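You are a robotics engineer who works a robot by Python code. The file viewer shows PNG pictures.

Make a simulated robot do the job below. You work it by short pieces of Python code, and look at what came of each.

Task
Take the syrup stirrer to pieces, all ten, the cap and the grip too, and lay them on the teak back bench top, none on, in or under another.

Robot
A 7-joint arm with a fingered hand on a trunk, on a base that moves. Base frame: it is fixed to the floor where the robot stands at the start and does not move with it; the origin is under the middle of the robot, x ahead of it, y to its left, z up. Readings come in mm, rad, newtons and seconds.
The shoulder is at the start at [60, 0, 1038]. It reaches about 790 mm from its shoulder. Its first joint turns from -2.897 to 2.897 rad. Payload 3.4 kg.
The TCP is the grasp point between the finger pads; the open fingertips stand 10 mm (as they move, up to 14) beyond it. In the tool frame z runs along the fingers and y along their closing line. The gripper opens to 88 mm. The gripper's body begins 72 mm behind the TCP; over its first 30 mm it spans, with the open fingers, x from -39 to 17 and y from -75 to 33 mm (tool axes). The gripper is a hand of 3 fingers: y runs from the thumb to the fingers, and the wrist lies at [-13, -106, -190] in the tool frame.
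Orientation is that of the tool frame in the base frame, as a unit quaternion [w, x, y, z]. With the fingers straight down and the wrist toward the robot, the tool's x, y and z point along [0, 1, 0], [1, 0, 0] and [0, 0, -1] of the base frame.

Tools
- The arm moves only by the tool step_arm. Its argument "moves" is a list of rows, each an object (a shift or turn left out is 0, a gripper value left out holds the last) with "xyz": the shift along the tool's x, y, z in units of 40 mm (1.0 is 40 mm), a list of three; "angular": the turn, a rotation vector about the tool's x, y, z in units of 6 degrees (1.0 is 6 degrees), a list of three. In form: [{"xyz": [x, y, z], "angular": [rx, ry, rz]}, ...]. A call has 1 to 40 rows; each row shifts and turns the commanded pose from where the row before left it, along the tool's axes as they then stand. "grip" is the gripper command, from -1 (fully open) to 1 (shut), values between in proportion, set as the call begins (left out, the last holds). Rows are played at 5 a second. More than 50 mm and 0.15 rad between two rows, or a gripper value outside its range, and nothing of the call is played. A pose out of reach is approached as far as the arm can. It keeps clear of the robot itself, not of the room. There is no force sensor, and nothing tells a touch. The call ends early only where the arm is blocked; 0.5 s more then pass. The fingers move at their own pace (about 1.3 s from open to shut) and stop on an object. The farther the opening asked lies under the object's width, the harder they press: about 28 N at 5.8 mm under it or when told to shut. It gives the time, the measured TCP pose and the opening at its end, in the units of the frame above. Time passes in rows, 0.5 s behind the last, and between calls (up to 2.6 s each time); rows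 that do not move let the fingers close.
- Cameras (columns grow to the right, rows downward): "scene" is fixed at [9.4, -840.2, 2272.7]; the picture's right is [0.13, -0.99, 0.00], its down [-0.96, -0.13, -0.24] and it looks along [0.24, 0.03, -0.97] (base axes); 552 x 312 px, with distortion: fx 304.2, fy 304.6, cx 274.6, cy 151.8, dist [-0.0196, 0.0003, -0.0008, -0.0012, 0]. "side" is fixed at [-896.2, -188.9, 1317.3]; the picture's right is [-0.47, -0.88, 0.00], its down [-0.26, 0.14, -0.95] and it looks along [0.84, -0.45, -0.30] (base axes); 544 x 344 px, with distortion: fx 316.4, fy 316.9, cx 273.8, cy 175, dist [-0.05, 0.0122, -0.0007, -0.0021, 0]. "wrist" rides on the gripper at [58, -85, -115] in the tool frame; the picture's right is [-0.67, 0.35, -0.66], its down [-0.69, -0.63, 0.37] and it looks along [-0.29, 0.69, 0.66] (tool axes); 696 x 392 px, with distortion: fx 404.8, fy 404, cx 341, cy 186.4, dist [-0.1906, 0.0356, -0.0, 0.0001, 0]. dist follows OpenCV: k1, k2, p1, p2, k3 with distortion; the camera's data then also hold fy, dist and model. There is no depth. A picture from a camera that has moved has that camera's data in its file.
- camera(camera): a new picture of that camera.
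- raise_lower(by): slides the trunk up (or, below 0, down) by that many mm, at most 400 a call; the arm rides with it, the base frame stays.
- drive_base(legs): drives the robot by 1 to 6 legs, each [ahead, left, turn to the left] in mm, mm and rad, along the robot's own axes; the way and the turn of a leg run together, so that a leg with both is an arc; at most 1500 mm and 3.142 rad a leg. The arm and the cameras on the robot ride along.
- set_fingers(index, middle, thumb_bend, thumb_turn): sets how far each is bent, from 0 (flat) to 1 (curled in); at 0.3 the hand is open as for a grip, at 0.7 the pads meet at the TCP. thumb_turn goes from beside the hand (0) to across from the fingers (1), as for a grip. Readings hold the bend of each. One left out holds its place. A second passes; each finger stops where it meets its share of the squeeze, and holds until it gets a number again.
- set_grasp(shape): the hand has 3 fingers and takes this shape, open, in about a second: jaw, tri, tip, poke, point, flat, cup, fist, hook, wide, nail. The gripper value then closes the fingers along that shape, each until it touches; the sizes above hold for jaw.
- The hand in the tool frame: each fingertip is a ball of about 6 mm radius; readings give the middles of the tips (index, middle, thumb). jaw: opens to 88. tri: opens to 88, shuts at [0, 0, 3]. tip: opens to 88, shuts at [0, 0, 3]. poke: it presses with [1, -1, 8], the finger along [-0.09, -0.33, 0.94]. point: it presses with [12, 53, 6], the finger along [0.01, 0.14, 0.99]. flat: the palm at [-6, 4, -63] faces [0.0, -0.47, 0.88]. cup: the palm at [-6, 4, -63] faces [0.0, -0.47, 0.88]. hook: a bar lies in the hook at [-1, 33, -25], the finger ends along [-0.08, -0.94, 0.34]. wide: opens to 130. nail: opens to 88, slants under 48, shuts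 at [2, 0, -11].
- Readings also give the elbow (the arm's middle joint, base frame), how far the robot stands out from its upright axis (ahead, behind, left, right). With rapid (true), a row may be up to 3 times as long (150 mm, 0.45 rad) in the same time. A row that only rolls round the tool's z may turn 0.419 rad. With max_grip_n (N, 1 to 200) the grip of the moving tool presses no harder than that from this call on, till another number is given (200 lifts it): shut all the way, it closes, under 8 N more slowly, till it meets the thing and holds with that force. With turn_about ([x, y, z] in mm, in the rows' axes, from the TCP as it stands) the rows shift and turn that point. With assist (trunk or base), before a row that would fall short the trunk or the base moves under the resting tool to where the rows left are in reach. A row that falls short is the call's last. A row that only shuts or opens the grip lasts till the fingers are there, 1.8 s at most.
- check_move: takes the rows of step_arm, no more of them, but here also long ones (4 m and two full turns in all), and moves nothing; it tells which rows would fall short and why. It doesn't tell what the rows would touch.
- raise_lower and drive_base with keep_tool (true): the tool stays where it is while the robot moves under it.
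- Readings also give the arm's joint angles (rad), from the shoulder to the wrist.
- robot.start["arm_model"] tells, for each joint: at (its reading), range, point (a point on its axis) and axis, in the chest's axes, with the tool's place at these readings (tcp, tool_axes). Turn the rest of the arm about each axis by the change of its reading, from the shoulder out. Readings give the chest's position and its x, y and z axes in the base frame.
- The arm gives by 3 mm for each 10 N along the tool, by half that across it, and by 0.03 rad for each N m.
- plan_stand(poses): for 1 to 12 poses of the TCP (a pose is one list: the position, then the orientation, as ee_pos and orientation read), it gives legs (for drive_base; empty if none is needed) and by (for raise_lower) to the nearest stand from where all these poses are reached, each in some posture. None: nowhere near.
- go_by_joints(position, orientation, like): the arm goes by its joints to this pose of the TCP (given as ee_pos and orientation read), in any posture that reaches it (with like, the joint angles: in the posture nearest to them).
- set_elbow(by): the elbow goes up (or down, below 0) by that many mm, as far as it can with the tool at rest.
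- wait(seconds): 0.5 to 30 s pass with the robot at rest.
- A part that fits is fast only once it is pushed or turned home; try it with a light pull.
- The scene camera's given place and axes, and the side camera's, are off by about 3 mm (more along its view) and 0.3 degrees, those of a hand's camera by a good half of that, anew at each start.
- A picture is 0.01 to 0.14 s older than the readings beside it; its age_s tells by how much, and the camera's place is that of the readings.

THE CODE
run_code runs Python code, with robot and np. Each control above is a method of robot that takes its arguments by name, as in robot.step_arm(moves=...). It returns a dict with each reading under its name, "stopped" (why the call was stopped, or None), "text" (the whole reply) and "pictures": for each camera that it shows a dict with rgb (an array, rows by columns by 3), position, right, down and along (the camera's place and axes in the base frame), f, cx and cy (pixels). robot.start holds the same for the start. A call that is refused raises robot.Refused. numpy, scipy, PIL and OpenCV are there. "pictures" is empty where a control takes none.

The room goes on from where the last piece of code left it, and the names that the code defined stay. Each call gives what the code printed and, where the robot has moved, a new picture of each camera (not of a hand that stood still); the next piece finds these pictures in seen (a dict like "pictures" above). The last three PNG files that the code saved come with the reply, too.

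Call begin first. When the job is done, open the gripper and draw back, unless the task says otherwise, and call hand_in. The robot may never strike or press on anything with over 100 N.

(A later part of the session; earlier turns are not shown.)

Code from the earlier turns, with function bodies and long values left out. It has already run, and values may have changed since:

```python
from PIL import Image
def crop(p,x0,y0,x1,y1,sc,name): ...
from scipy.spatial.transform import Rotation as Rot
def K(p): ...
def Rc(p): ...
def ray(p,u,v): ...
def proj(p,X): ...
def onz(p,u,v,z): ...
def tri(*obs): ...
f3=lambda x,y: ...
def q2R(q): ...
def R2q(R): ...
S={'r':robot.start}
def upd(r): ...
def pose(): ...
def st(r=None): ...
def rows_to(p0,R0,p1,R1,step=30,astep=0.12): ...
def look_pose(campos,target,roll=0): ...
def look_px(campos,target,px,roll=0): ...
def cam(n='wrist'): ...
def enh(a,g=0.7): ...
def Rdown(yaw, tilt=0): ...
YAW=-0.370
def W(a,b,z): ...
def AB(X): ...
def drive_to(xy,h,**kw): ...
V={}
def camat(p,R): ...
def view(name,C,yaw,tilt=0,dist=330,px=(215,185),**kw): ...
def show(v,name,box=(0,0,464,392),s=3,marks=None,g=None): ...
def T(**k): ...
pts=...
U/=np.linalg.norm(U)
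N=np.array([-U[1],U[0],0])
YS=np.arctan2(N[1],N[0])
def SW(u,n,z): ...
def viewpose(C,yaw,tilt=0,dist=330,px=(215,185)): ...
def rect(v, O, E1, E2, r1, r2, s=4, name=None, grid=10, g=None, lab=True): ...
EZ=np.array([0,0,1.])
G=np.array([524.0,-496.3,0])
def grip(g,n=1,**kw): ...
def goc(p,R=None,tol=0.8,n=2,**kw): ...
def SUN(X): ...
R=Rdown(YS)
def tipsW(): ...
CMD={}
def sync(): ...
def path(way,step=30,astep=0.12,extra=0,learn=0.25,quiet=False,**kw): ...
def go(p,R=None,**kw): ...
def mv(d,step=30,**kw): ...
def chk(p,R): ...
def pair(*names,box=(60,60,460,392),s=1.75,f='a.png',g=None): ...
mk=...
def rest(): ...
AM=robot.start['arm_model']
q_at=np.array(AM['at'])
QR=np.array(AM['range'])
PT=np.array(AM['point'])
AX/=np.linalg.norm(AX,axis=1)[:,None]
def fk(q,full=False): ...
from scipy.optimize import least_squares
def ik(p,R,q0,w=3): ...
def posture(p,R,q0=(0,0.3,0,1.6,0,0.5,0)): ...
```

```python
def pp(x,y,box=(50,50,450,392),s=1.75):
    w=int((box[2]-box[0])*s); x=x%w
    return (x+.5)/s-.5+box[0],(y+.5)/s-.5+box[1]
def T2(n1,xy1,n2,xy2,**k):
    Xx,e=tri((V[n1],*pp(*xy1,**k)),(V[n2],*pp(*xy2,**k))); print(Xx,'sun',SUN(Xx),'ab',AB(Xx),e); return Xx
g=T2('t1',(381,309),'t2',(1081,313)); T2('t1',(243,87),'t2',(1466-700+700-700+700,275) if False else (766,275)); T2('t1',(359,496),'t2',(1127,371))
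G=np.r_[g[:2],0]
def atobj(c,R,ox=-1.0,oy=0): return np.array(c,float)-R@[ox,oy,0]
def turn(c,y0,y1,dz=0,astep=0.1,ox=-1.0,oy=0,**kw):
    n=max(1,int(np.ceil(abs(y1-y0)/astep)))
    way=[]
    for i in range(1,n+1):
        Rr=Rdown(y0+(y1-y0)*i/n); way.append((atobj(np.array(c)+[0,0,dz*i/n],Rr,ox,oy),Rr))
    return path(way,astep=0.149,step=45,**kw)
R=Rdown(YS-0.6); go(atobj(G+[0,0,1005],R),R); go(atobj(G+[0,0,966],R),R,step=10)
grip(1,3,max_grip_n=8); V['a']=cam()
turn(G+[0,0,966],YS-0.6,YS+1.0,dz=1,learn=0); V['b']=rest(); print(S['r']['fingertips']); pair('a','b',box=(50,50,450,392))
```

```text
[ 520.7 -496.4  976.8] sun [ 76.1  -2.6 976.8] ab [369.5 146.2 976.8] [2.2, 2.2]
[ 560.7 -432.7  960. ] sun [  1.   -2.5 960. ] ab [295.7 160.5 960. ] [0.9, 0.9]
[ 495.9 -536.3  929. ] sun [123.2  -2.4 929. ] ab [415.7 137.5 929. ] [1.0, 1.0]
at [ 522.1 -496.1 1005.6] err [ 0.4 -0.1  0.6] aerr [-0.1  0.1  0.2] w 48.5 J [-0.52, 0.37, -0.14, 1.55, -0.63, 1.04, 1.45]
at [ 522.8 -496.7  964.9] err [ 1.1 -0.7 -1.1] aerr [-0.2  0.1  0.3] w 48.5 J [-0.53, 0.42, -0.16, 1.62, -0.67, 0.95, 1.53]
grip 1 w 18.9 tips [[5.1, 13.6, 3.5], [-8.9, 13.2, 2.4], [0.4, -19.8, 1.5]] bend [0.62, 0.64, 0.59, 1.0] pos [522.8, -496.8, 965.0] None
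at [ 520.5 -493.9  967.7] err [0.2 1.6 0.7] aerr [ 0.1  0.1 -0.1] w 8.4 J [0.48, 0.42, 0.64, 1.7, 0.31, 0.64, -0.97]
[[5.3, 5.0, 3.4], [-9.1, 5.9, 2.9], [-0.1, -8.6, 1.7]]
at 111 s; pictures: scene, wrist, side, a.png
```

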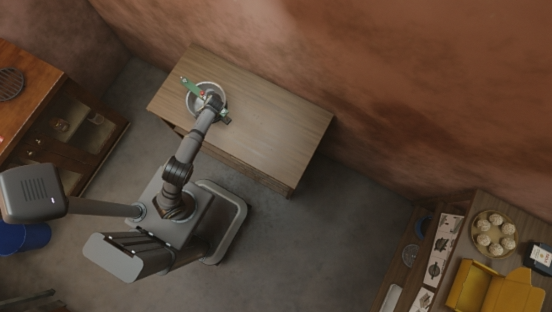

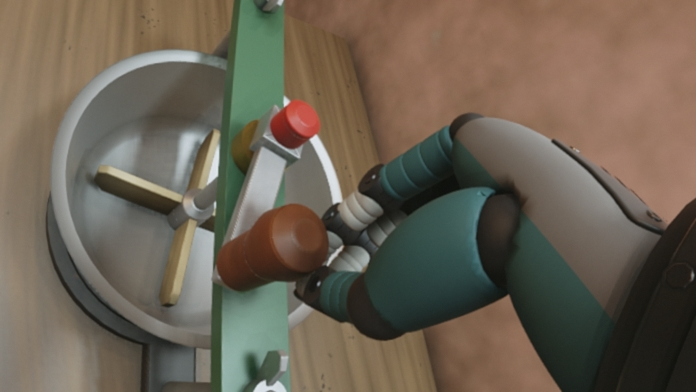

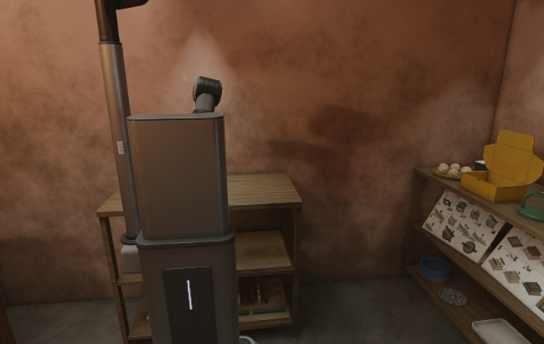

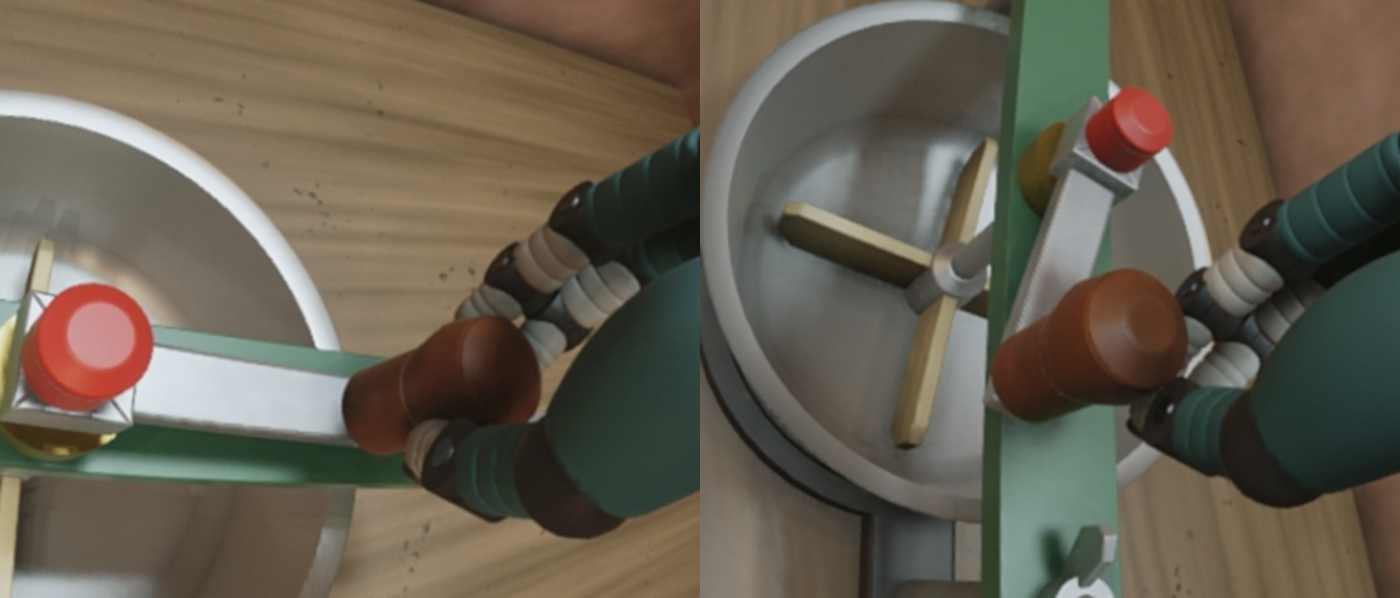

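```python
mv([0,0,50],step=12)
def fing(**k):
    r=upd(robot.set_fingers(**k)); print(k,'tips',r['fingertips'],'bend',r['bend'],'w',r['gripper_width'],'pos',r['ee_pos'],r['stopped'] or ''); return r
upd(robot.set_grasp(shape='jaw')); grip(-0.1,max_grip_n=200)
for m in (0.15,0.3,0.42): fing(middle=m)
fing(index=0.6,thumb_bend=0.6)
V['a']=cam()
fing(index=0.48,thumb_bend=0.48)
upd(robot.set_grasp(shape='tip')); fing(middle=0.42); fing(index=0.6,thumb_bend=0.6)
V['b']=cam(); pair('a','b',box=(150,50,550,392))
```

```text
at [ 519.6 -495.3 1018.1] err [-0.7  0.2  1.1] aerr [ 0.1  0.1 -0.1] w 0.0 J [0.48, 0.35, 0.64, 1.62, 0.31, 0.77, -0.91]
grip -0.1 w 47.1 tips [[4.3, 28.9, 2.7], [-8.6, 29.2, 3.1], [-0.3, -29.7, 3.2]] bend [0.48, 0.48, 0.49, 1.0] pos [519.7, -495.3, 1017.9] None
{'middle': 0.15} tips [[4.3, 28.9, 2.7], [-10.3, 68.9, -2.4], [0.1, -31.3, 2.7]] bend [0.48, 0.17, 0.47, 0.99] w 46.5 pos [519.7, -495.3, 1018.0] 
{'middle': 0.3} tips [[4.3, 28.9, 2.7], [-9.8, 50.6, 2.6], [0.0, -31.0, 2.0]] bend [0.48, 0.3, 0.47, 0.99] w 46.5 pos [519.7, -495.4, 1018.0] 
{'middle': 0.42} tips [[4.3, 28.9, 2.7], [-9.9, 37.3, 2.6], [0.8, -31.0, 3.3]] bend [0.48, 0.42, 0.47, 0.99] w 46.5 pos [519.7, -495.3, 1018.0] 
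{'index': 0.6, 'thumb_bend': 0.6} tips [[4.6, 17.1, 3.1], [-9.9, 37.3, 2.6], [1.3, -17.9, 2.7]] bend [0.6, 0.42, 0.55, 1.0] w 20.5 pos [519.7, -495.3, 1017.9] 
{'index': 0.48, 'thumb_bend': 0.48} tips [[5.4, 30.6, 2.5], [-9.9, 37.3, 2.6], [0.0, -31.4, 3.0]] bend [0.48, 0.42, 0.49, 1.0] w 46.4 pos [519.7, -495.3, 1017.9] 
{'middle': 0.42} tips [[0.2, 47.7, 2.0], [-9.0, 24.2, -5.8], [0.4, -49.5, 0.9]] bend [0.31, 0.59, 0.33, 0.97] w 82.4 pos [519.7, -495.3, 1018.0] 
{'index': 0.6, 'thumb_bend': 0.6} tips [[4.9, 23.8, 5.8], [-8.8, 36.4, 2.9], [5.4, -18.8, 3.2]] bend [0.51, 0.42, 0.54, 0.98] w 27.0 pos [519.7, -495.3, 1017.9]
at 124 s; pictures: scene, wrist, side, a.png
```

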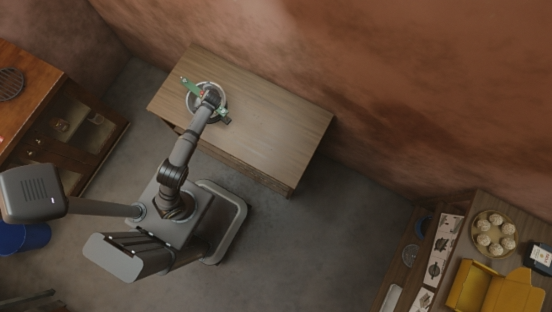

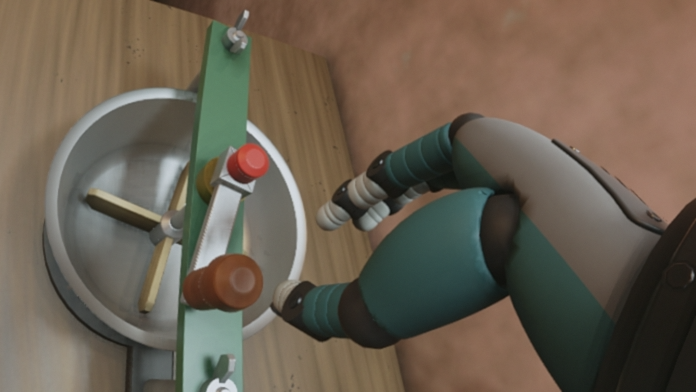

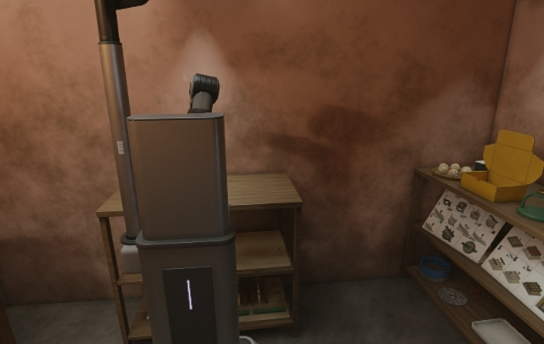

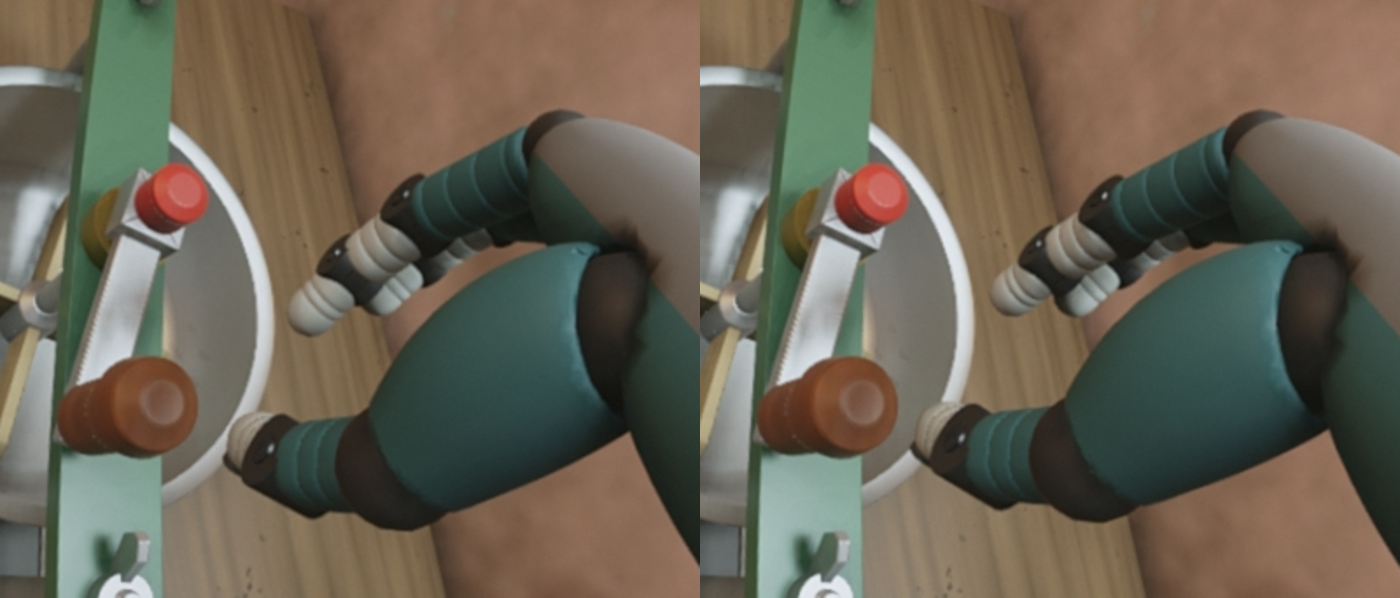

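```python
V['h']=V['b']
OBS=[]
for n,k in pts.items():
    if n in('spotB','spotC','wingLR','wingRL','wingRR','wingLL'): continue
    for vn,xy in k.items(): OBS.append((n,vn,f3(*xy)))
OBS+=[('cap','t1',pp(243,87)),('cap','t2',pp(766,275)),('studR','t1',pp(359,496)),('studR','t2',pp(1127,371)),('brRF','t1',pp(317,574)),('brRF','t2',pp(1146,427)),('brRB','t2',pp(1141,338)),
 ('grip2','t1',pp(381,309)),('grip2','t2',pp(1081,313)),
 ('cap','low',tuple(proj(V['low'],SW(0.3,0,955.3))[0])),('studL','low',tuple(proj(V['low'],SW(-126.3,0,923.5))[0])),('studR','low',tuple(proj(V['low'],SW(125.5,0,924))[0])),
 ('cap','h',pp(883,187,box=(150,50,550,392))),('cap','g2',((690+795-690+.5)/2.3-.5+130,(52+.5)/2.3-.5+100)),('cap','a5',((1026-720+.5)/1.8-.5,(120+.5)/1.8-.5+60))]
def corr(v,x):
    Rr=Rc(v); M=Rot.from_rotvec(x[:3]).as_matrix()@Rr
    c=dict(v); c.update(position=np.array(v['position'])+Rr.T@x[3:6],right=M[0],down=M[1],along=M[2]); return c
def BA(OBS):
    names=sorted({o[0] for o in OBS}); vs=sorted({o[1] for o in OBS})
    X0=[tri(*[(V[v],*uv) for n,v,uv in OBS if n==nn])[0] for nn in names]
    def f(x):
        Pn=x[6+6*len(vs):].reshape(-1,3); cs={v:corr(V[v],x[:6]+x[6+6*i:12+6*i]) for i,v in enumerate(vs)}
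        r=[(proj(cs[v],Pn[names.index(n)])[0]-uv)/0.7 for n,v,uv in OBS]
        return np.r_[np.ravel(r),x[:3]/0.0035,x[3:6]/2,(x[6:6+6*len(vs)].reshape(-1,6)/[.0015,.0015,.0015,.4,.4,.4]).ravel()]
    s=least_squares(f,np.r_[np.zeros(6+6*len(vs)),np.ravel(X0)],loss='soft_l1',x_scale='jac')
    print('mount',np.round(np.degrees(s.x[:3]),2).tolist(),s.x[3:6],'rms',np.sqrt(np.mean(s.fun[:2*len(OBS)]**2))*.7)
    for i,v in enumerate(vs): print(v,np.round(np.degrees(s.x[6+6*i:9+6*i]),2).tolist(),s.x[9+6*i:12+6*i])
    return s.x[:6],dict(zip(names,s.x[6+6*len(vs):].reshape(-1,3)))
MX,XB=BA(OBS)
for n,x in XB.items(): print(n,x,SUN(x))
```

```text
mount [0.02, -0.13, -0.1] [-2.  -0.4  2.5] rms 0.6772623708182517
a5 [-0.01, 0.01, -0.0] [-0.1 -0.1 -0.1]
f [-0.07, -0.0, 0.0] [ 0.2 -0.1 -0.1]
g2 [0.04, 0.06, -0.0] [-98.2   0.4   0.2]
h [0.01, -0.07, -0.0] [0.4 0.1 0.1]
l [0.06, -0.03, -0.0] [0.1 0.2 0.3]
low [-0.07, -0.07, -0.01] [ 0.4 -0.3  0. ]
r [0.0, 0.02, -0.0] [-0.2 -0.1  0.1]
t1 [0.07, 0.01, 0.03] [-0.1  0.4 -0.2]
t2 [-0.04, 0.02, -0.02] [-0.1 -1.  -0.3]
blade [ 507.3 -397.4  829.5] [ -0.6 -66.5 829.5]
brLB [ 652.1 -321.   913.2] [-142.2   15.8  913.2]
brLF [ 622.6 -303.   912. ] [-141.9  -18.8  912. ]
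brRB [ 503.8 -561.5  912.9] [140.3  17.7 912.9]
brRF [ 474.3 -542.9  911.8] [140.2 -17.3 911.8]
cap [ 562.9 -433.1  956.8] [  0.1  -0.3 956.8]
footLF [ 622.3 -306.2  793.9] [-138.9  -17.3  793.9]
grip [ 524.9 -494.7  978.4] [ 72.5   0.1 978.4]
grip2 [ 522.3 -496.5  973.4] [ 75.4  -1.2 973.4]
spotA [ 610.  -251.8  784.7] [-178.6  -56.6  784.7]
spotD [ 538.8 -261.1  784.4] [-132.9 -112.   784.4]
studL [ 629.1 -327.   924.6] [-124.9   -0.6  924.6]
studR [ 497.6 -537.6  924.9] [123.4  -0.3 924.9]
at 124 s; pictures: none, as the robot has not moved
```

```python
OBS=[o for o in OBS if o[1]!='g2' and o[0]!='grip2']+[('cap','g2',((795-690+.5)/2.3-.5+130,(52+.5)/2.3-.5+100))]
MX,XB=BA(OBS)
for n,x in XB.items(): print(n,x,SUN(x))
def cam(n='wrist'):
    p=robot.camera(camera=n)['pictures'][n]
    return corr(p,MX) if n=='wrist' else p
for k in list(V): V[k]=corr(V[k],MX)
ZB=784.
def view(name,C,yaw,tilt=0,dist=330,px=(215,185),**kw):
    p,R,o=viewpose(C,yaw,tilt,dist,px); go(p,R,**kw); V[name]=rest(); return V[name]
upd(robot.set_grasp(shape='jaw')); grip(-0.1)
view('t1',SW(45,-10,945),YS+1.2,-0.15,230,(220,210)); view('t2',SW(45,-10,945),YS-0.1,-0.15,230,(220,210))
C0=np.r_[XB['cap'][:2],0]
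Image.fromarray(np.hstack([rect(V[n],C0+[0,0,934],U,N,(-30,110),(-60,40),5) for n in('t1','t2')])).save('a.png')
```

```text
mount [-0.04, 0.0, -0.01] [-0.7  0.1 -0.9] rms 0.408614051352166
a5 [-0.01, 0.03, 0.0] [-0.3 -0.1 -0.1]
f [-0.12, 0.01, 0.0] [ 0.1 -0.3 -0.1]
g2 [0.05, -0.03, 0.01] [0.3 0.8 0.2]
h [-0.0, -0.04, -0.0] [ 0.2 -0.   0. ]
l [0.08, 0.02, 0.01] [-0.1  0.3  0.1]
low [-0.02, -0.02, -0.01] [ 0.1 -0.1 -0. ]
r [-0.01, 0.01, -0.02] [-0.2 -0.1  0.1]
t1 [0.07, 0.01, 0.03] [-0.   0.5 -0.1]
t2 [-0.06, 0.01, -0.03] [-0.1 -1.4 -0.1]
blade [ 506.4 -396.6  826.5] [ -0.9 -67.6 826.5]
brLB [ 653.3 -318.8  911.7] [-144.7   15.6  911.7]
brLF [ 623.3 -300.6  910.6] [-144.3  -19.5  910.6]
brRB [ 503.4 -563.3  911.2] [142.1  18.2 911.2]
brRF [ 473.1 -544.6  910. ] [142.2 -17.3 910. ]
cap [ 563.5 -432.6  955.7] [ -0.6  -0.2 955.7]
footLF [ 623.  -303.6  790.9] [-141.5  -18.2  790.9]
grip [ 524.6 -495.5  978.1] [ 73.3   0.3 978.1]
spotA [ 610.6 -248.   780.3] [-182.1  -58.1  780.3]
spotD [ 538.1 -258.   780.7] [-135.2 -114.3  780.7]
studL [ 629.9 -325.   923.5] [-127.1   -1.   923.5]
studR [ 496.9 -539.1  923.7] [125.   -0.1 923.7]
grip -0.1 w 47.9 tips [[5.1, 29.6, 2.3], [-9.4, 29.6, 3.3], [-0.1, -30.0, 3.5]] bend [0.48, 0.48, 0.49, 1.0] pos [519.7, -495.3, 1017.9] None
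at [ 529.  -503.3 1028.6] err [-1.5  2.   0.4] aerr [ 0.4 -0.  -0.1] w 48.8 J [0.34, 0.53, 0.59, 1.29, 0.11, 1.08, -0.91]
at [ 493.1 -475.8 1029.3] err [0.1 0.3 1.1] aerr [ 0.  -0.1 -0.3] w 48.8 J [-0.07, 0.18, 0.28, 1.69, -0.42, 0.9, 0.82]
at 131 s; pictures: scene, wrist, side, a.png
```

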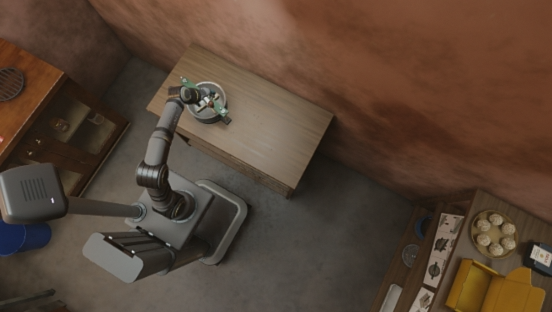

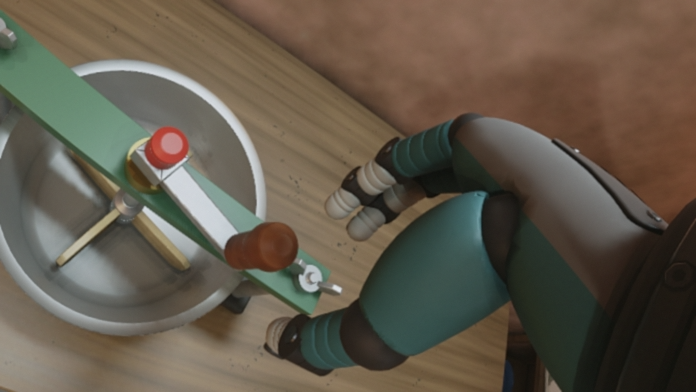

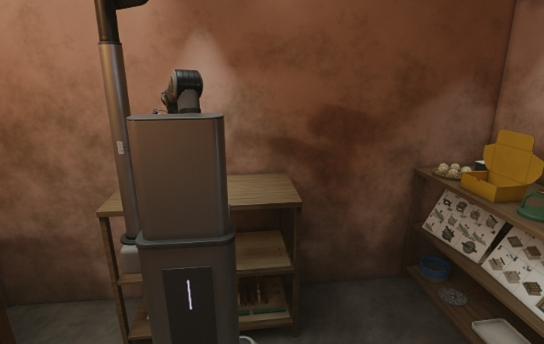

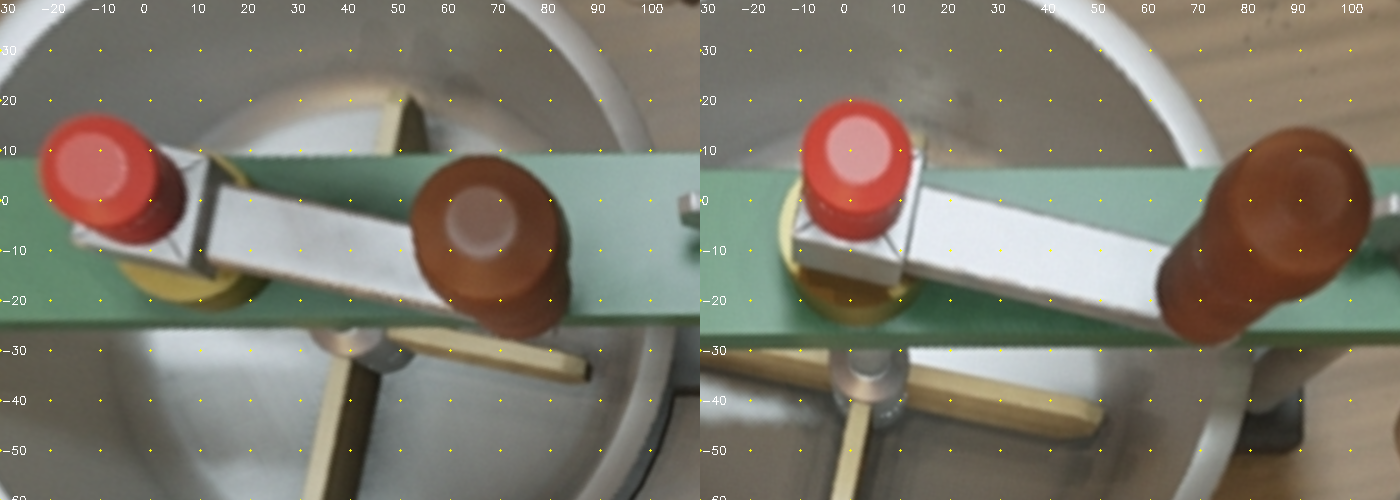

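```python
def TP(O,E1,E2,**k):
    Xx,e=tri(*[(V[n],*proj(V[n],np.array(O)+xy[0]*E1+xy[1]*E2)[0]) for n,xy in k.items()]); print(Xx,'sun',SUN(Xx),'ab',AB(Xx),e); return Xx
O=C0+[0,0,934]
g=TP(O,U,N,t1=(66.2,-4.2),t2=(91.5,3.4)); TP(O,U,N,t1=(-11.8,7.2),t2=(1.8,10.2)); TP(O,U,N,t1=(14.2,3.3),t2=(15,3));TP(O,U,N,t1=(10.2,-13.5),t2=(10.8,-14.2))
G=np.r_[g[:2],0]
dG=(C0-G); hd=np.arctan2(dG[1],dG[0]); print(hd,np.linalg.norm(dG))
fing(middle=0.42,index=0.5,thumb_bend=0.5)
# grip axis at tool (2.7,0); middle tip at (-9.7,37): direction in tool = 
off=np.arctan2(12.4,37); print(off)
for sgn in (1,-1):
    R=Rdown(hd+sgn*off); p=atobj(G,R,2.7); print(sgn,SUN(p+R@[-9.7,37,0]),SUN(G-dG*-0.53))
```

```text
[ 509.3 -488.7  975.8] sun [ 76.3 -16.1 975.8] ab [366.5 132.8 975.8] [0.4, 0.4]
[ 561.  -434.1  958. ] sun [  2.6  -1.3 958. ] ab [296.9 161.2 958. ] [0.2, 0.2]
[ 557.8 -446.6  935.3] sun [ 14.9   2.6 935.3] ab [309.7 162.8 935.3] [0.2, 0.2]
[ 545.9 -434.2  934.7] sun [ 10.7 -14.1 934.7] ab [302.4 147.2 934.7] [0.4, 0.4]
0.8036006840433084 77.99438503822256
{'middle': 0.42, 'index': 0.5, 'thumb_bend': 0.5} tips [[5.4, 27.9, 2.7], [-8.9, 36.7, 3.8], [-0.5, -29.3, 3.3]] bend [0.5, 0.42, 0.49, 1.0] w 42.7 pos [493.0, -475.9, 1029.3] 
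0.3233712985204607
1 [38.1 -8.1  0. ] [35.9 -7.6  0. ]
-1 [50.7 13.3  0. ] [35.9 -7.6  0. ]
at 132 s; pictures: scene, wrist, side
```

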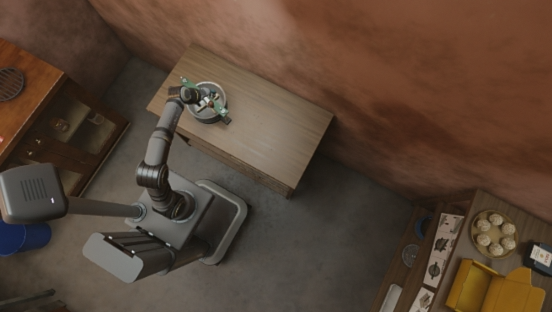

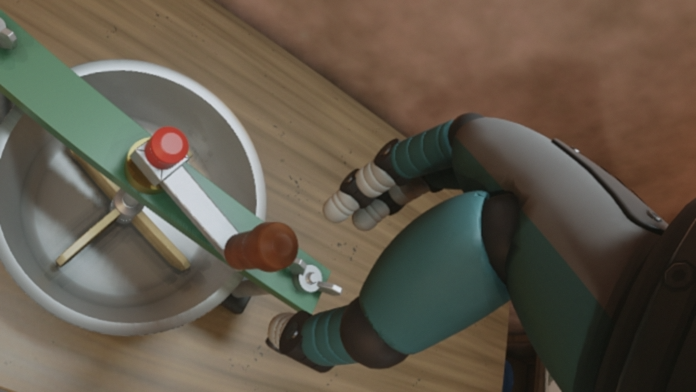

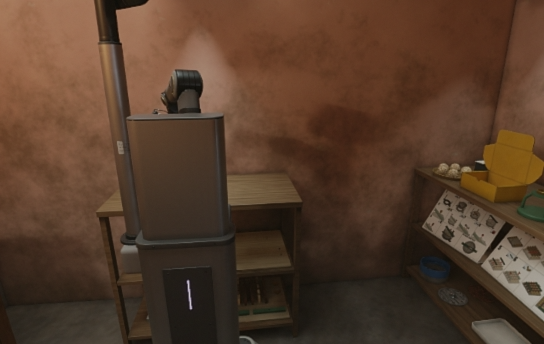

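```python
Gb=SW(74.5,-16.7,0); Mp=SW(36.4,-9.1,0); d=(Mp-Gb)/np.linalg.norm(Mp-Gb); hd=np.arctan2(d[1],d[0]); kx=np.cross(EZ,d)
MT=np.array([-9.4,37,3.])
def lever(Mpos,th,hd=None,off_=None):
    dd=np.array([np.cos(hd),np.sin(hd),0]); R=Rot.from_rotvec(np.cross(EZ,dd)*np.radians(th)).as_matrix()@Rdown(hd+off_)
    return Mpos-R@MT,R
p,R=lever(Mp+[0,0,941.5],8,hd,off); print(SUN(p),SUN(p+R@[2.7,0,3]),chk(p,R)); 
p2,R2=lever(Mp+[0,0,941.5],25,hd,off); print(ik(p2,R2,np.array(S['r']['joint angles'])))
go(p+[0,0,75],R); V['a']=rest()
go(p+[0,0,20],R,step=10); V['b']=rest()
mk=np.array([Gb+[0,0,945],Mp+[0,0,934],G+[0,0,976]])
Image.fromarray(np.hstack([show(V[n],None,(100,60,450,392),2,marks=np.vstack([mk,tipsW()]),g=0.8) for n in ('a','b')])).save('a.png')
```

```text
[ 73.5 -13.6 949.8] [ 74.3 -16.4 946.9] every row is in reach
fingertips at the last pose, as now bent (base frame): [[520.0, -461.0, 944.0], [536.0, -459.0, 941.0], [501.0, -514.0, 951.0]]
(array([ 0.2,  0.9,  0.7,  1. , -0.3,  1.4, -1.1]), np.float64(0.17988215900009946))
at [ 512.  -488.  1023.9] err [-0.9 -0.3 -0.9] aerr [-0.   0.   0.1] w 42.7 J [0.33, 0.66, 0.65, 1.13, 0.13, 1.36, -1.33]
at [ 513.3 -487.4  970.3] err [0.4 0.3 0.5] aerr [-0.   0.  -0.2] w 42.7 J [0.35, 0.7, 0.64, 1.26, 0.13, 1.22, -1.38]
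at 138 s; pictures: scene, wrist, side, a.png
```

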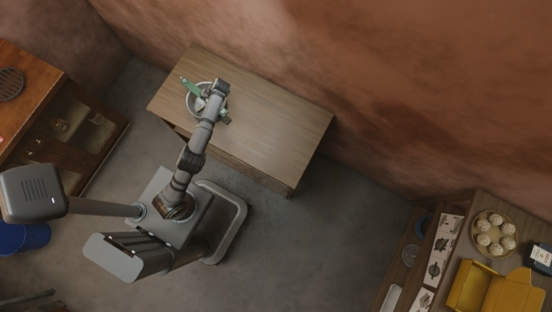

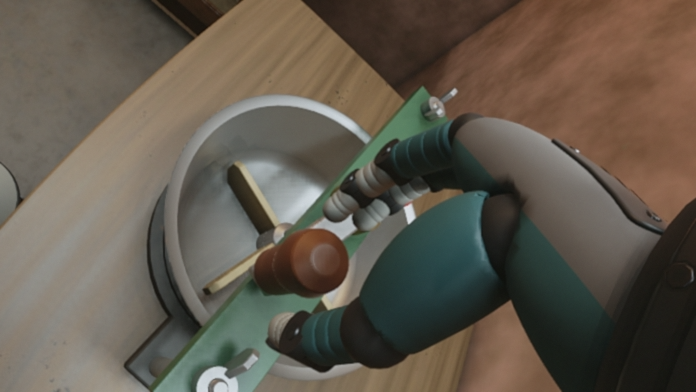

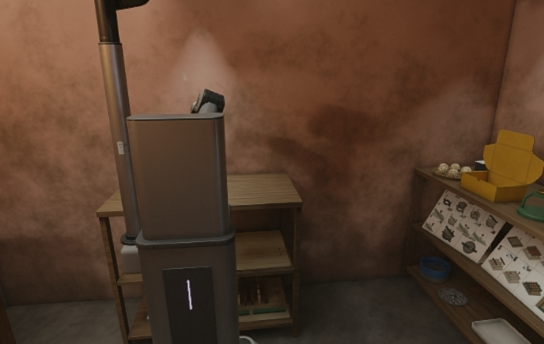

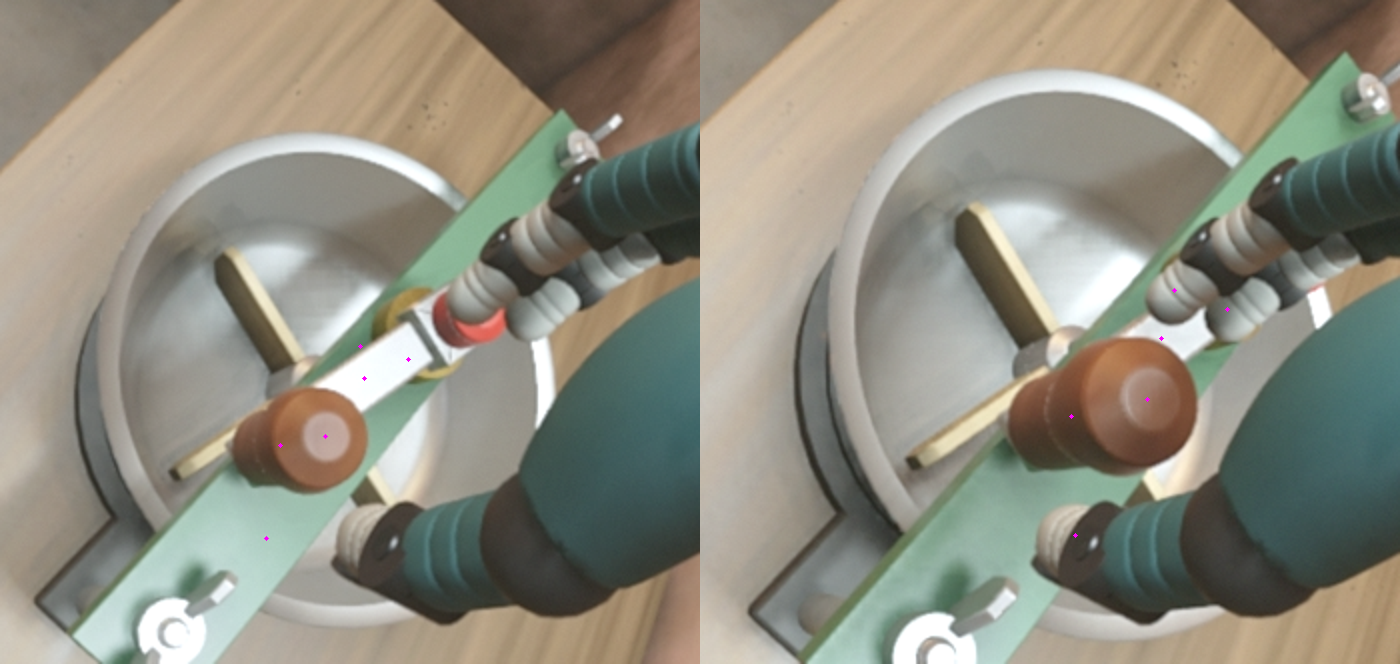

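```python
go(p,R,step=5); V['a']=rest(); print([SUN(t) for t in tipsW()])
fing(index=0.72,thumb_bend=0.72); V['b']=rest(); print(S['r']['fingertips'],[SUN(t) for t in tipsW()])
def two(a,b,box=(150,110,450,392),s=2.3,marks=None,f='a.png'):
    Image.fromarray(np.hstack([show(V[n],None,box,s,marks=marks,g=0.8) for n in (a,b)])).save(f)
two('a','b',marks=mk)
```

```text
at [ 513.2 -488.3  950. ] err [ 0.3 -0.6  0.2] aerr [ 0.1  0.1 -0.1] w 42.7 J [0.35, 0.71, 0.64, 1.3, 0.12, 1.17, -1.4]
[array([ 47.4, -22.1, 944.1]), array([ 37.2,  -9. , 941.2]), array([103. ,  -9. , 950.8])]
{'index': 0.72, 'thumb_bend': 0.72} tips [[6.3, 19.7, 5.0], [-8.9, 36.7, 3.8], [-0.1, -7.2, 2.4]] bend [0.54, 0.42, 0.74, 1.0] w 13.8 pos [513.0, -488.8, 952.1] 
[[6.3, 19.7, 5.0], [-8.9, 36.7, 3.8], [-1.0, -7.8, 4.0]] [array([ 56.8, -21.9, 945.1]), array([ 38.1,  -8.9, 943.5]), array([ 82.9, -11.1, 949.3])]
at 142 s; pictures: scene, wrist, side, a.png
```

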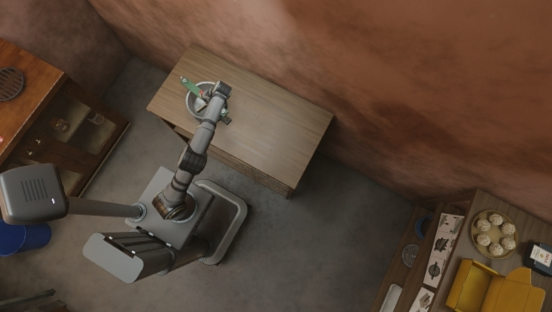

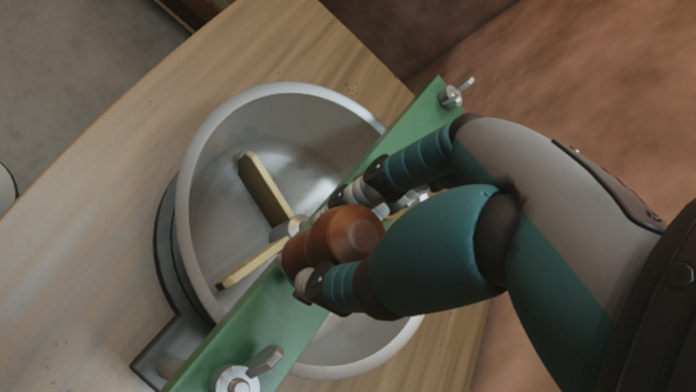

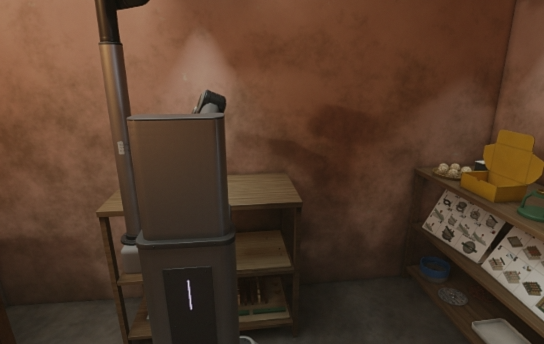

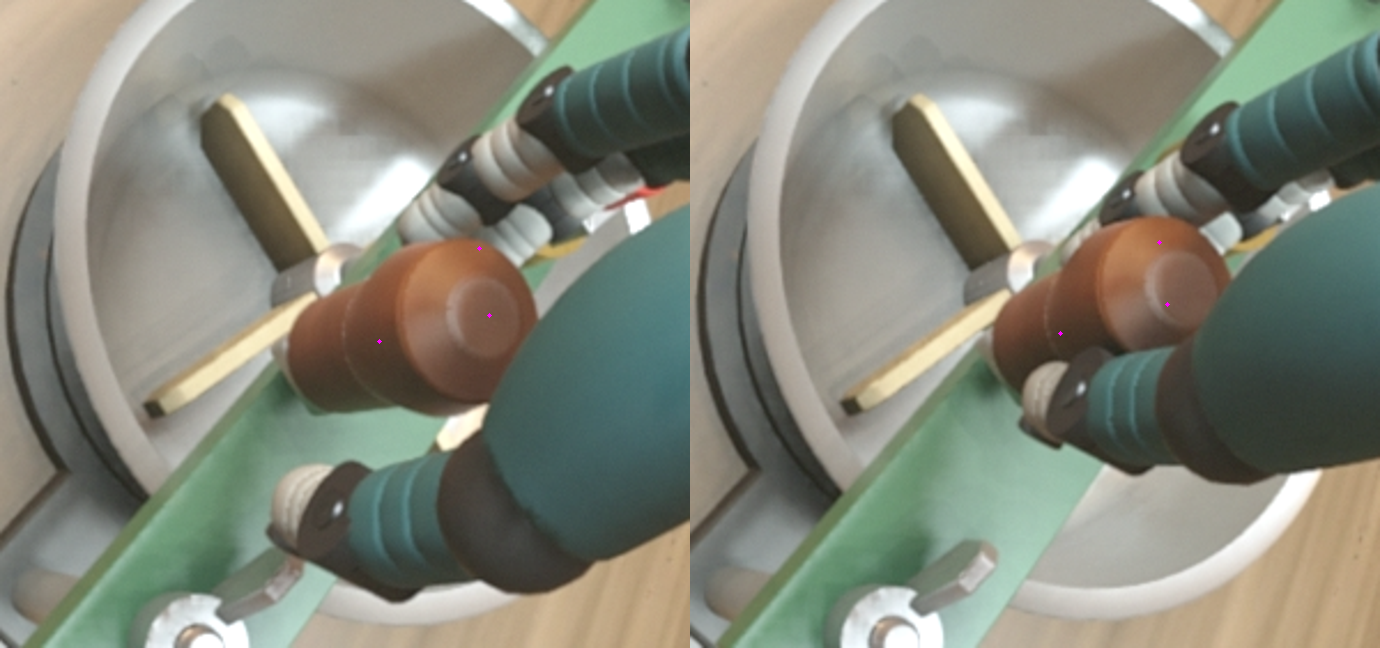

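```python
def lev(th,zm,Mp_=None):
    p,R=lever((Mp if Mp_ is None else Mp_)+[0,0,zm],th,hd,off); go(p,R,astep=0.03,step=3,learn=0); v=rest(); print(S['r']['fingertips'],S['r']['bend'],[SUN(t) for t in tipsW()]); return v
V['a']=lev(13,940); V['b']=lev(18,940); two('a','b',marks=mk)
```

```text
at [ 512.5 -489.4  954.5] err [-1.  -2.3  3. ] aerr [ 0.4 -0.3 -0.2] w 14.2 J [0.29, 0.72, 0.6, 1.24, 0.06, 1.23, -1.33]
[[5.5, 20.0, 6.4], [-8.9, 36.7, 3.8], [-1.0, -7.8, 4.0]] [0.54, 0.42, 0.75, 1.0] [array([ 57.9, -21.3, 944.5]), array([ 39.5,  -9.1, 942.6]), array([ 83.6, -11.2, 952.1])]
at [ 514.1 -485.8  957.4] err [-0.2  0.4  2.8] aerr [ 0.4 -0.3 -0.2] w 16.1 J [0.2, 0.75, 0.56, 1.16, -0.0, 1.3, -1.26]
[[6.4, 16.0, 4.8], [-8.7, 36.1, 2.3], [-4.6, -12.6, 3.4]] [0.58, 0.43, 0.67, 1.0] [array([ 58.4, -24.3, 948.2]), array([ 36.9, -11.8, 943.4]), array([ 83.9,  -9.5, 956.6])]
at 145 s; pictures: scene, wrist, side, a.png
```

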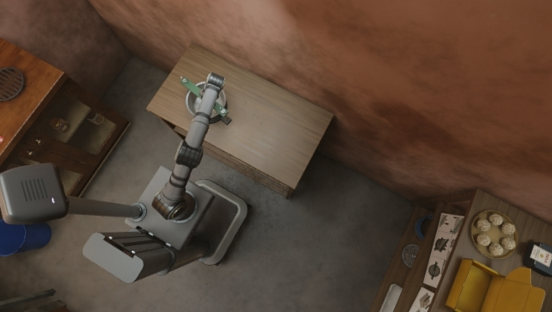

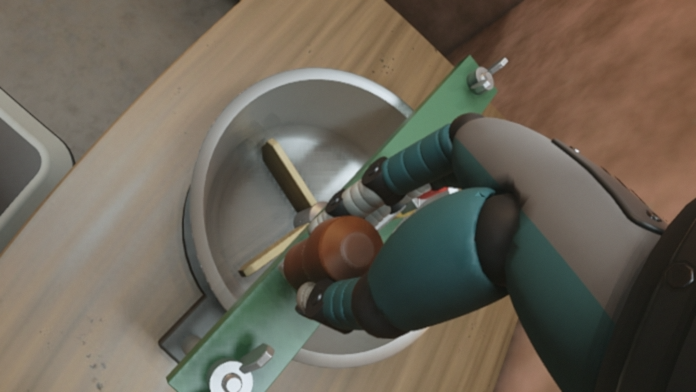

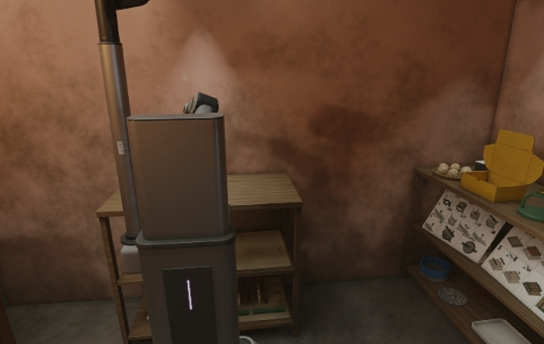

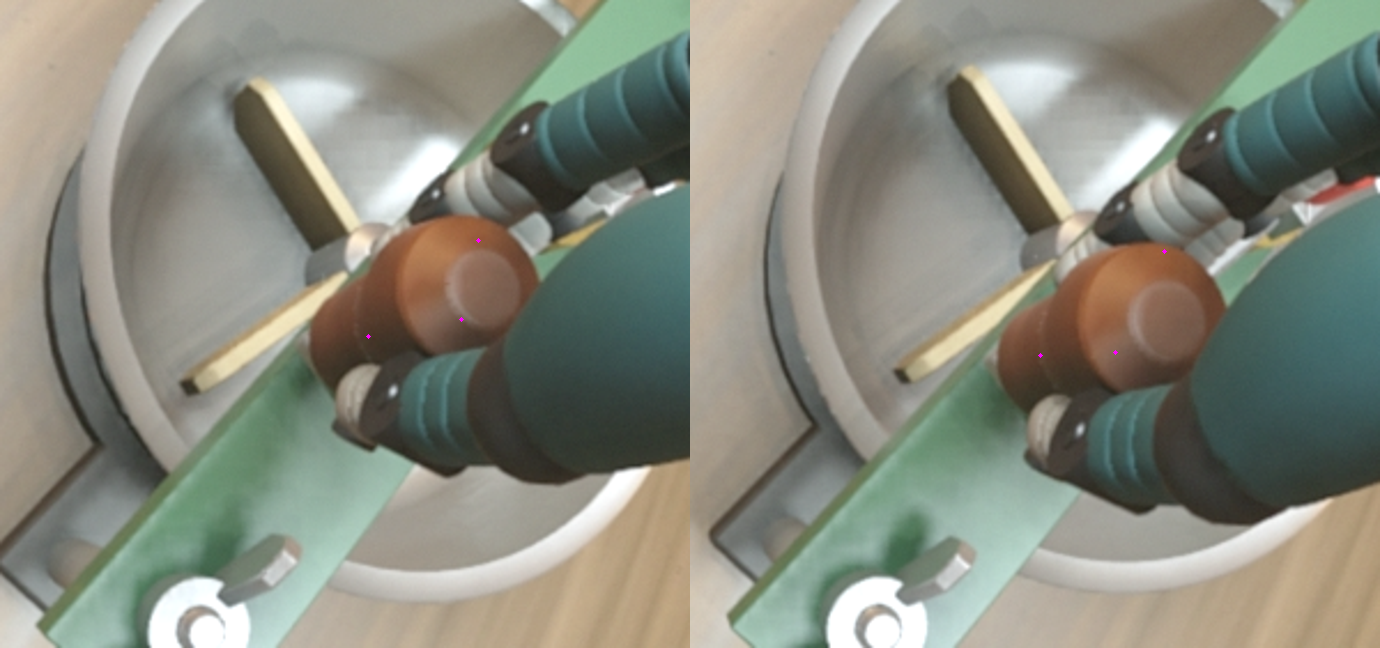

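```python
two('a','b',box=(250,170,420,320),s=4.2,marks=np.array([SW(85,-11,934),SW(82,-26,934),SW(85,-11,926),SW(82,-26,926)]))
```

```text
at 145 s; pictures: a.png
```

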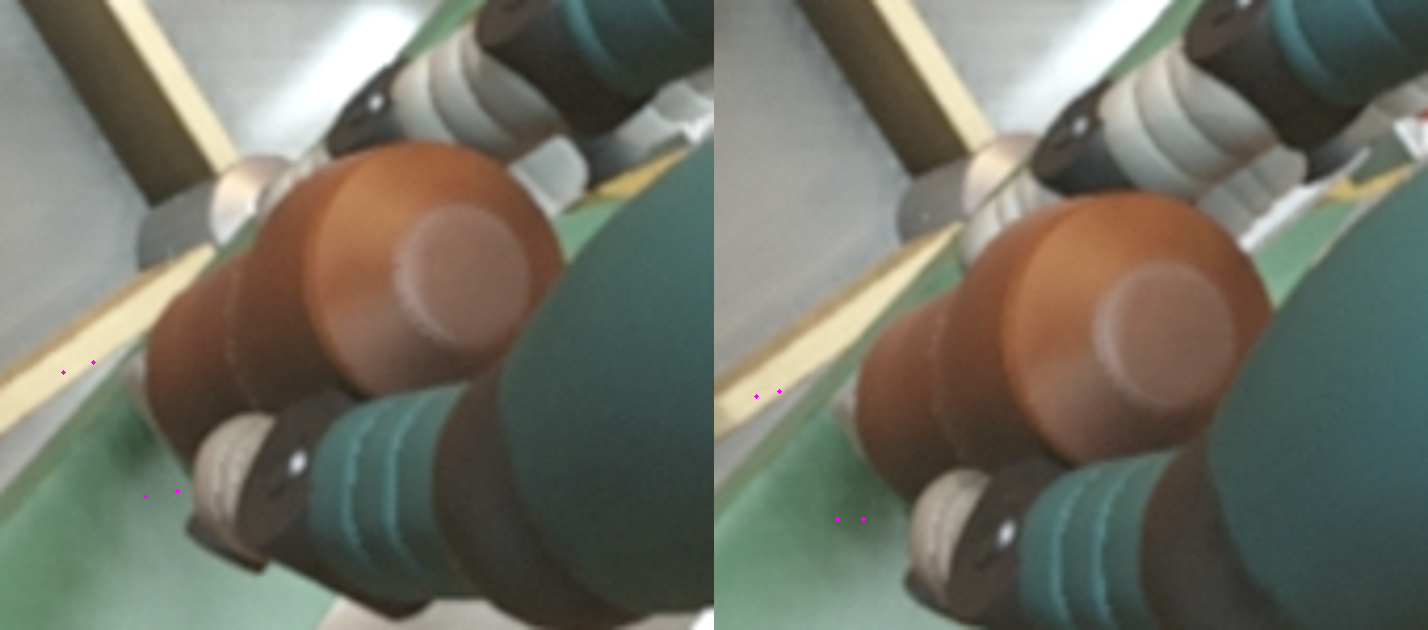

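```python
V['a']=V['b']; V['b']=lev(20,937); two('a','b',box=(240,150,480,340),s=3,marks=np.array([SW(82,-26,934),SW(82,-26,926),C0+[0,0,957]]))
```

```text
at [ 513.9 -485.2  957. ] err [-0.8  0.6  4.2] aerr [ 0.9 -0.6 -0.1] w 14.9 J [0.18, 0.76, 0.55, 1.12, -0.02, 1.33, -1.24]
[[5.8, 15.0, 5.0], [-9.6, 36.0, 4.5], [-5.1, -12.7, 3.1]] [0.59, 0.42, 0.67, 1.0] [array([ 59. , -22.2, 948.3]), array([ 37.3,  -9.8, 940.8]), array([ 83.3,  -7.5, 957.4])]
at 146 s; pictures: scene, wrist, side, a.png
```

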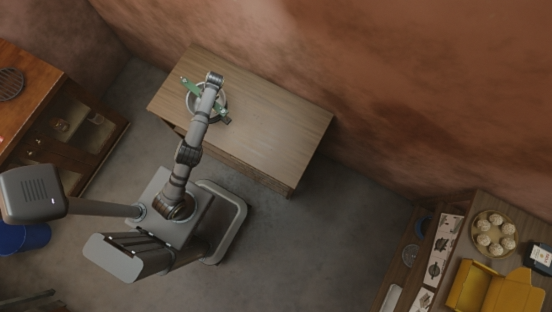

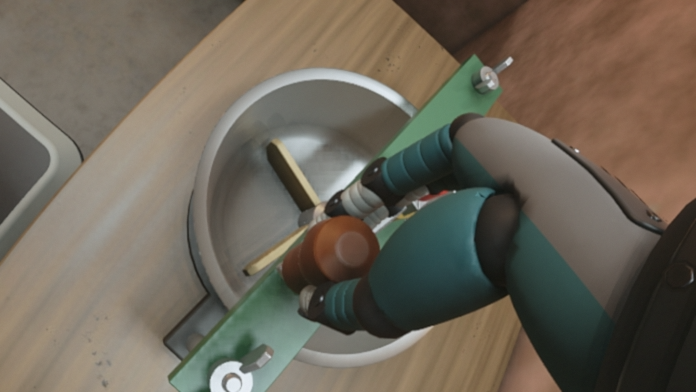

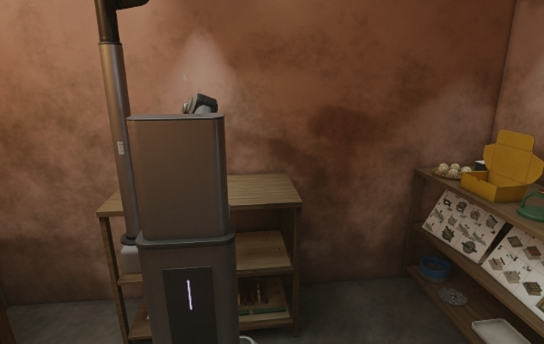

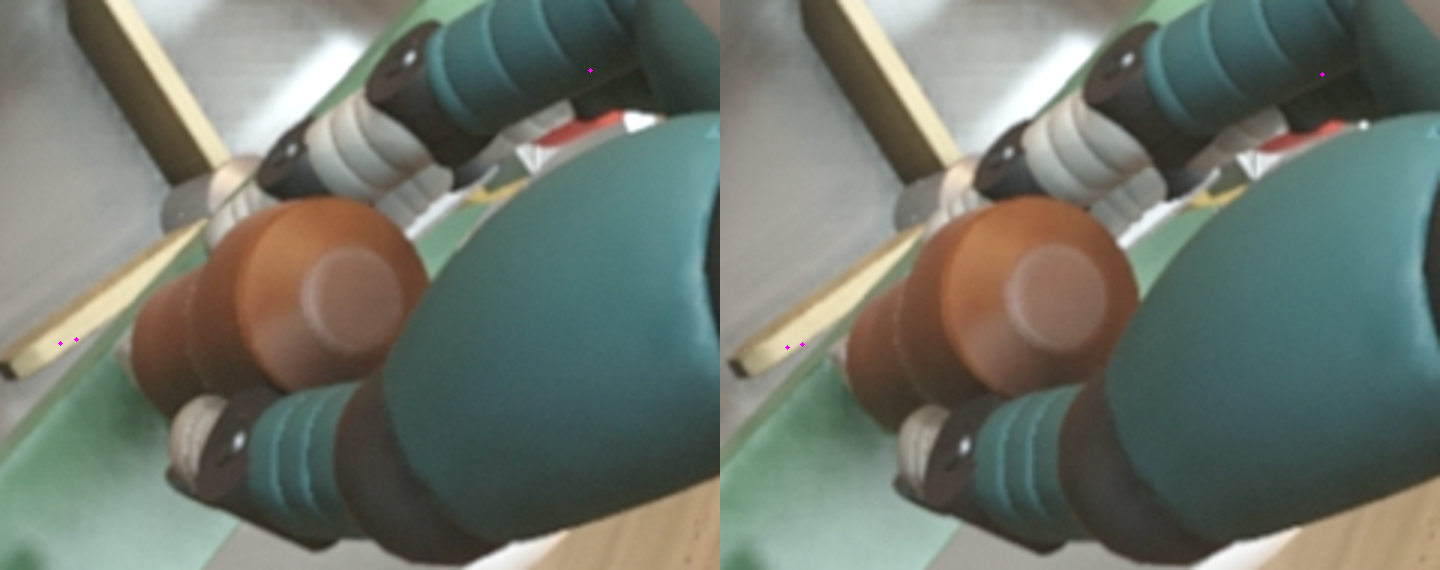

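```python
V['a']=lev(16,944); V['b']=lev(16,956); two('a','b',box=(180,100,500,380),s=2.2,marks=np.array([SW(82,-26,934),SW(82,-26,926),C0+[0,0,957]]))
```

```text
at [ 513.  -485.7  957. ] err [-1.   0.9 -0.4] aerr [-0.1  0.2  0. ] w 14.5 J [0.23, 0.74, 0.57, 1.18, 0.02, 1.29, -1.28]
[[5.9, 16.3, 5.2], [-8.3, 37.5, 2.1], [-4.9, -11.0, 3.1]] [0.59, 0.42, 0.68, 1.0] [array([ 58.4, -22.9, 948.1]), array([ 35.7, -11.5, 944.2]), array([ 82.7,  -8.4, 956.4])]
at [ 514.2 -486.1  969.9] err [0.2 0.5 0.5] aerr [-0.3  0.1  0.1] w 13.6 J [0.22, 0.73, 0.57, 1.15, 0.02, 1.32, -1.27]
[[5.9, 16.3, 5.2], [-8.3, 37.5, 2.1], [-4.9, -11.0, 3.1]] [0.59, 0.42, 0.68, 1.0] [array([ 58. , -21.6, 961.2]), array([ 35.3, -10.2, 957.3]), array([ 82.2,  -7.1, 969.5])]
at 150 s; pictures: scene, wrist, side, a.png
```

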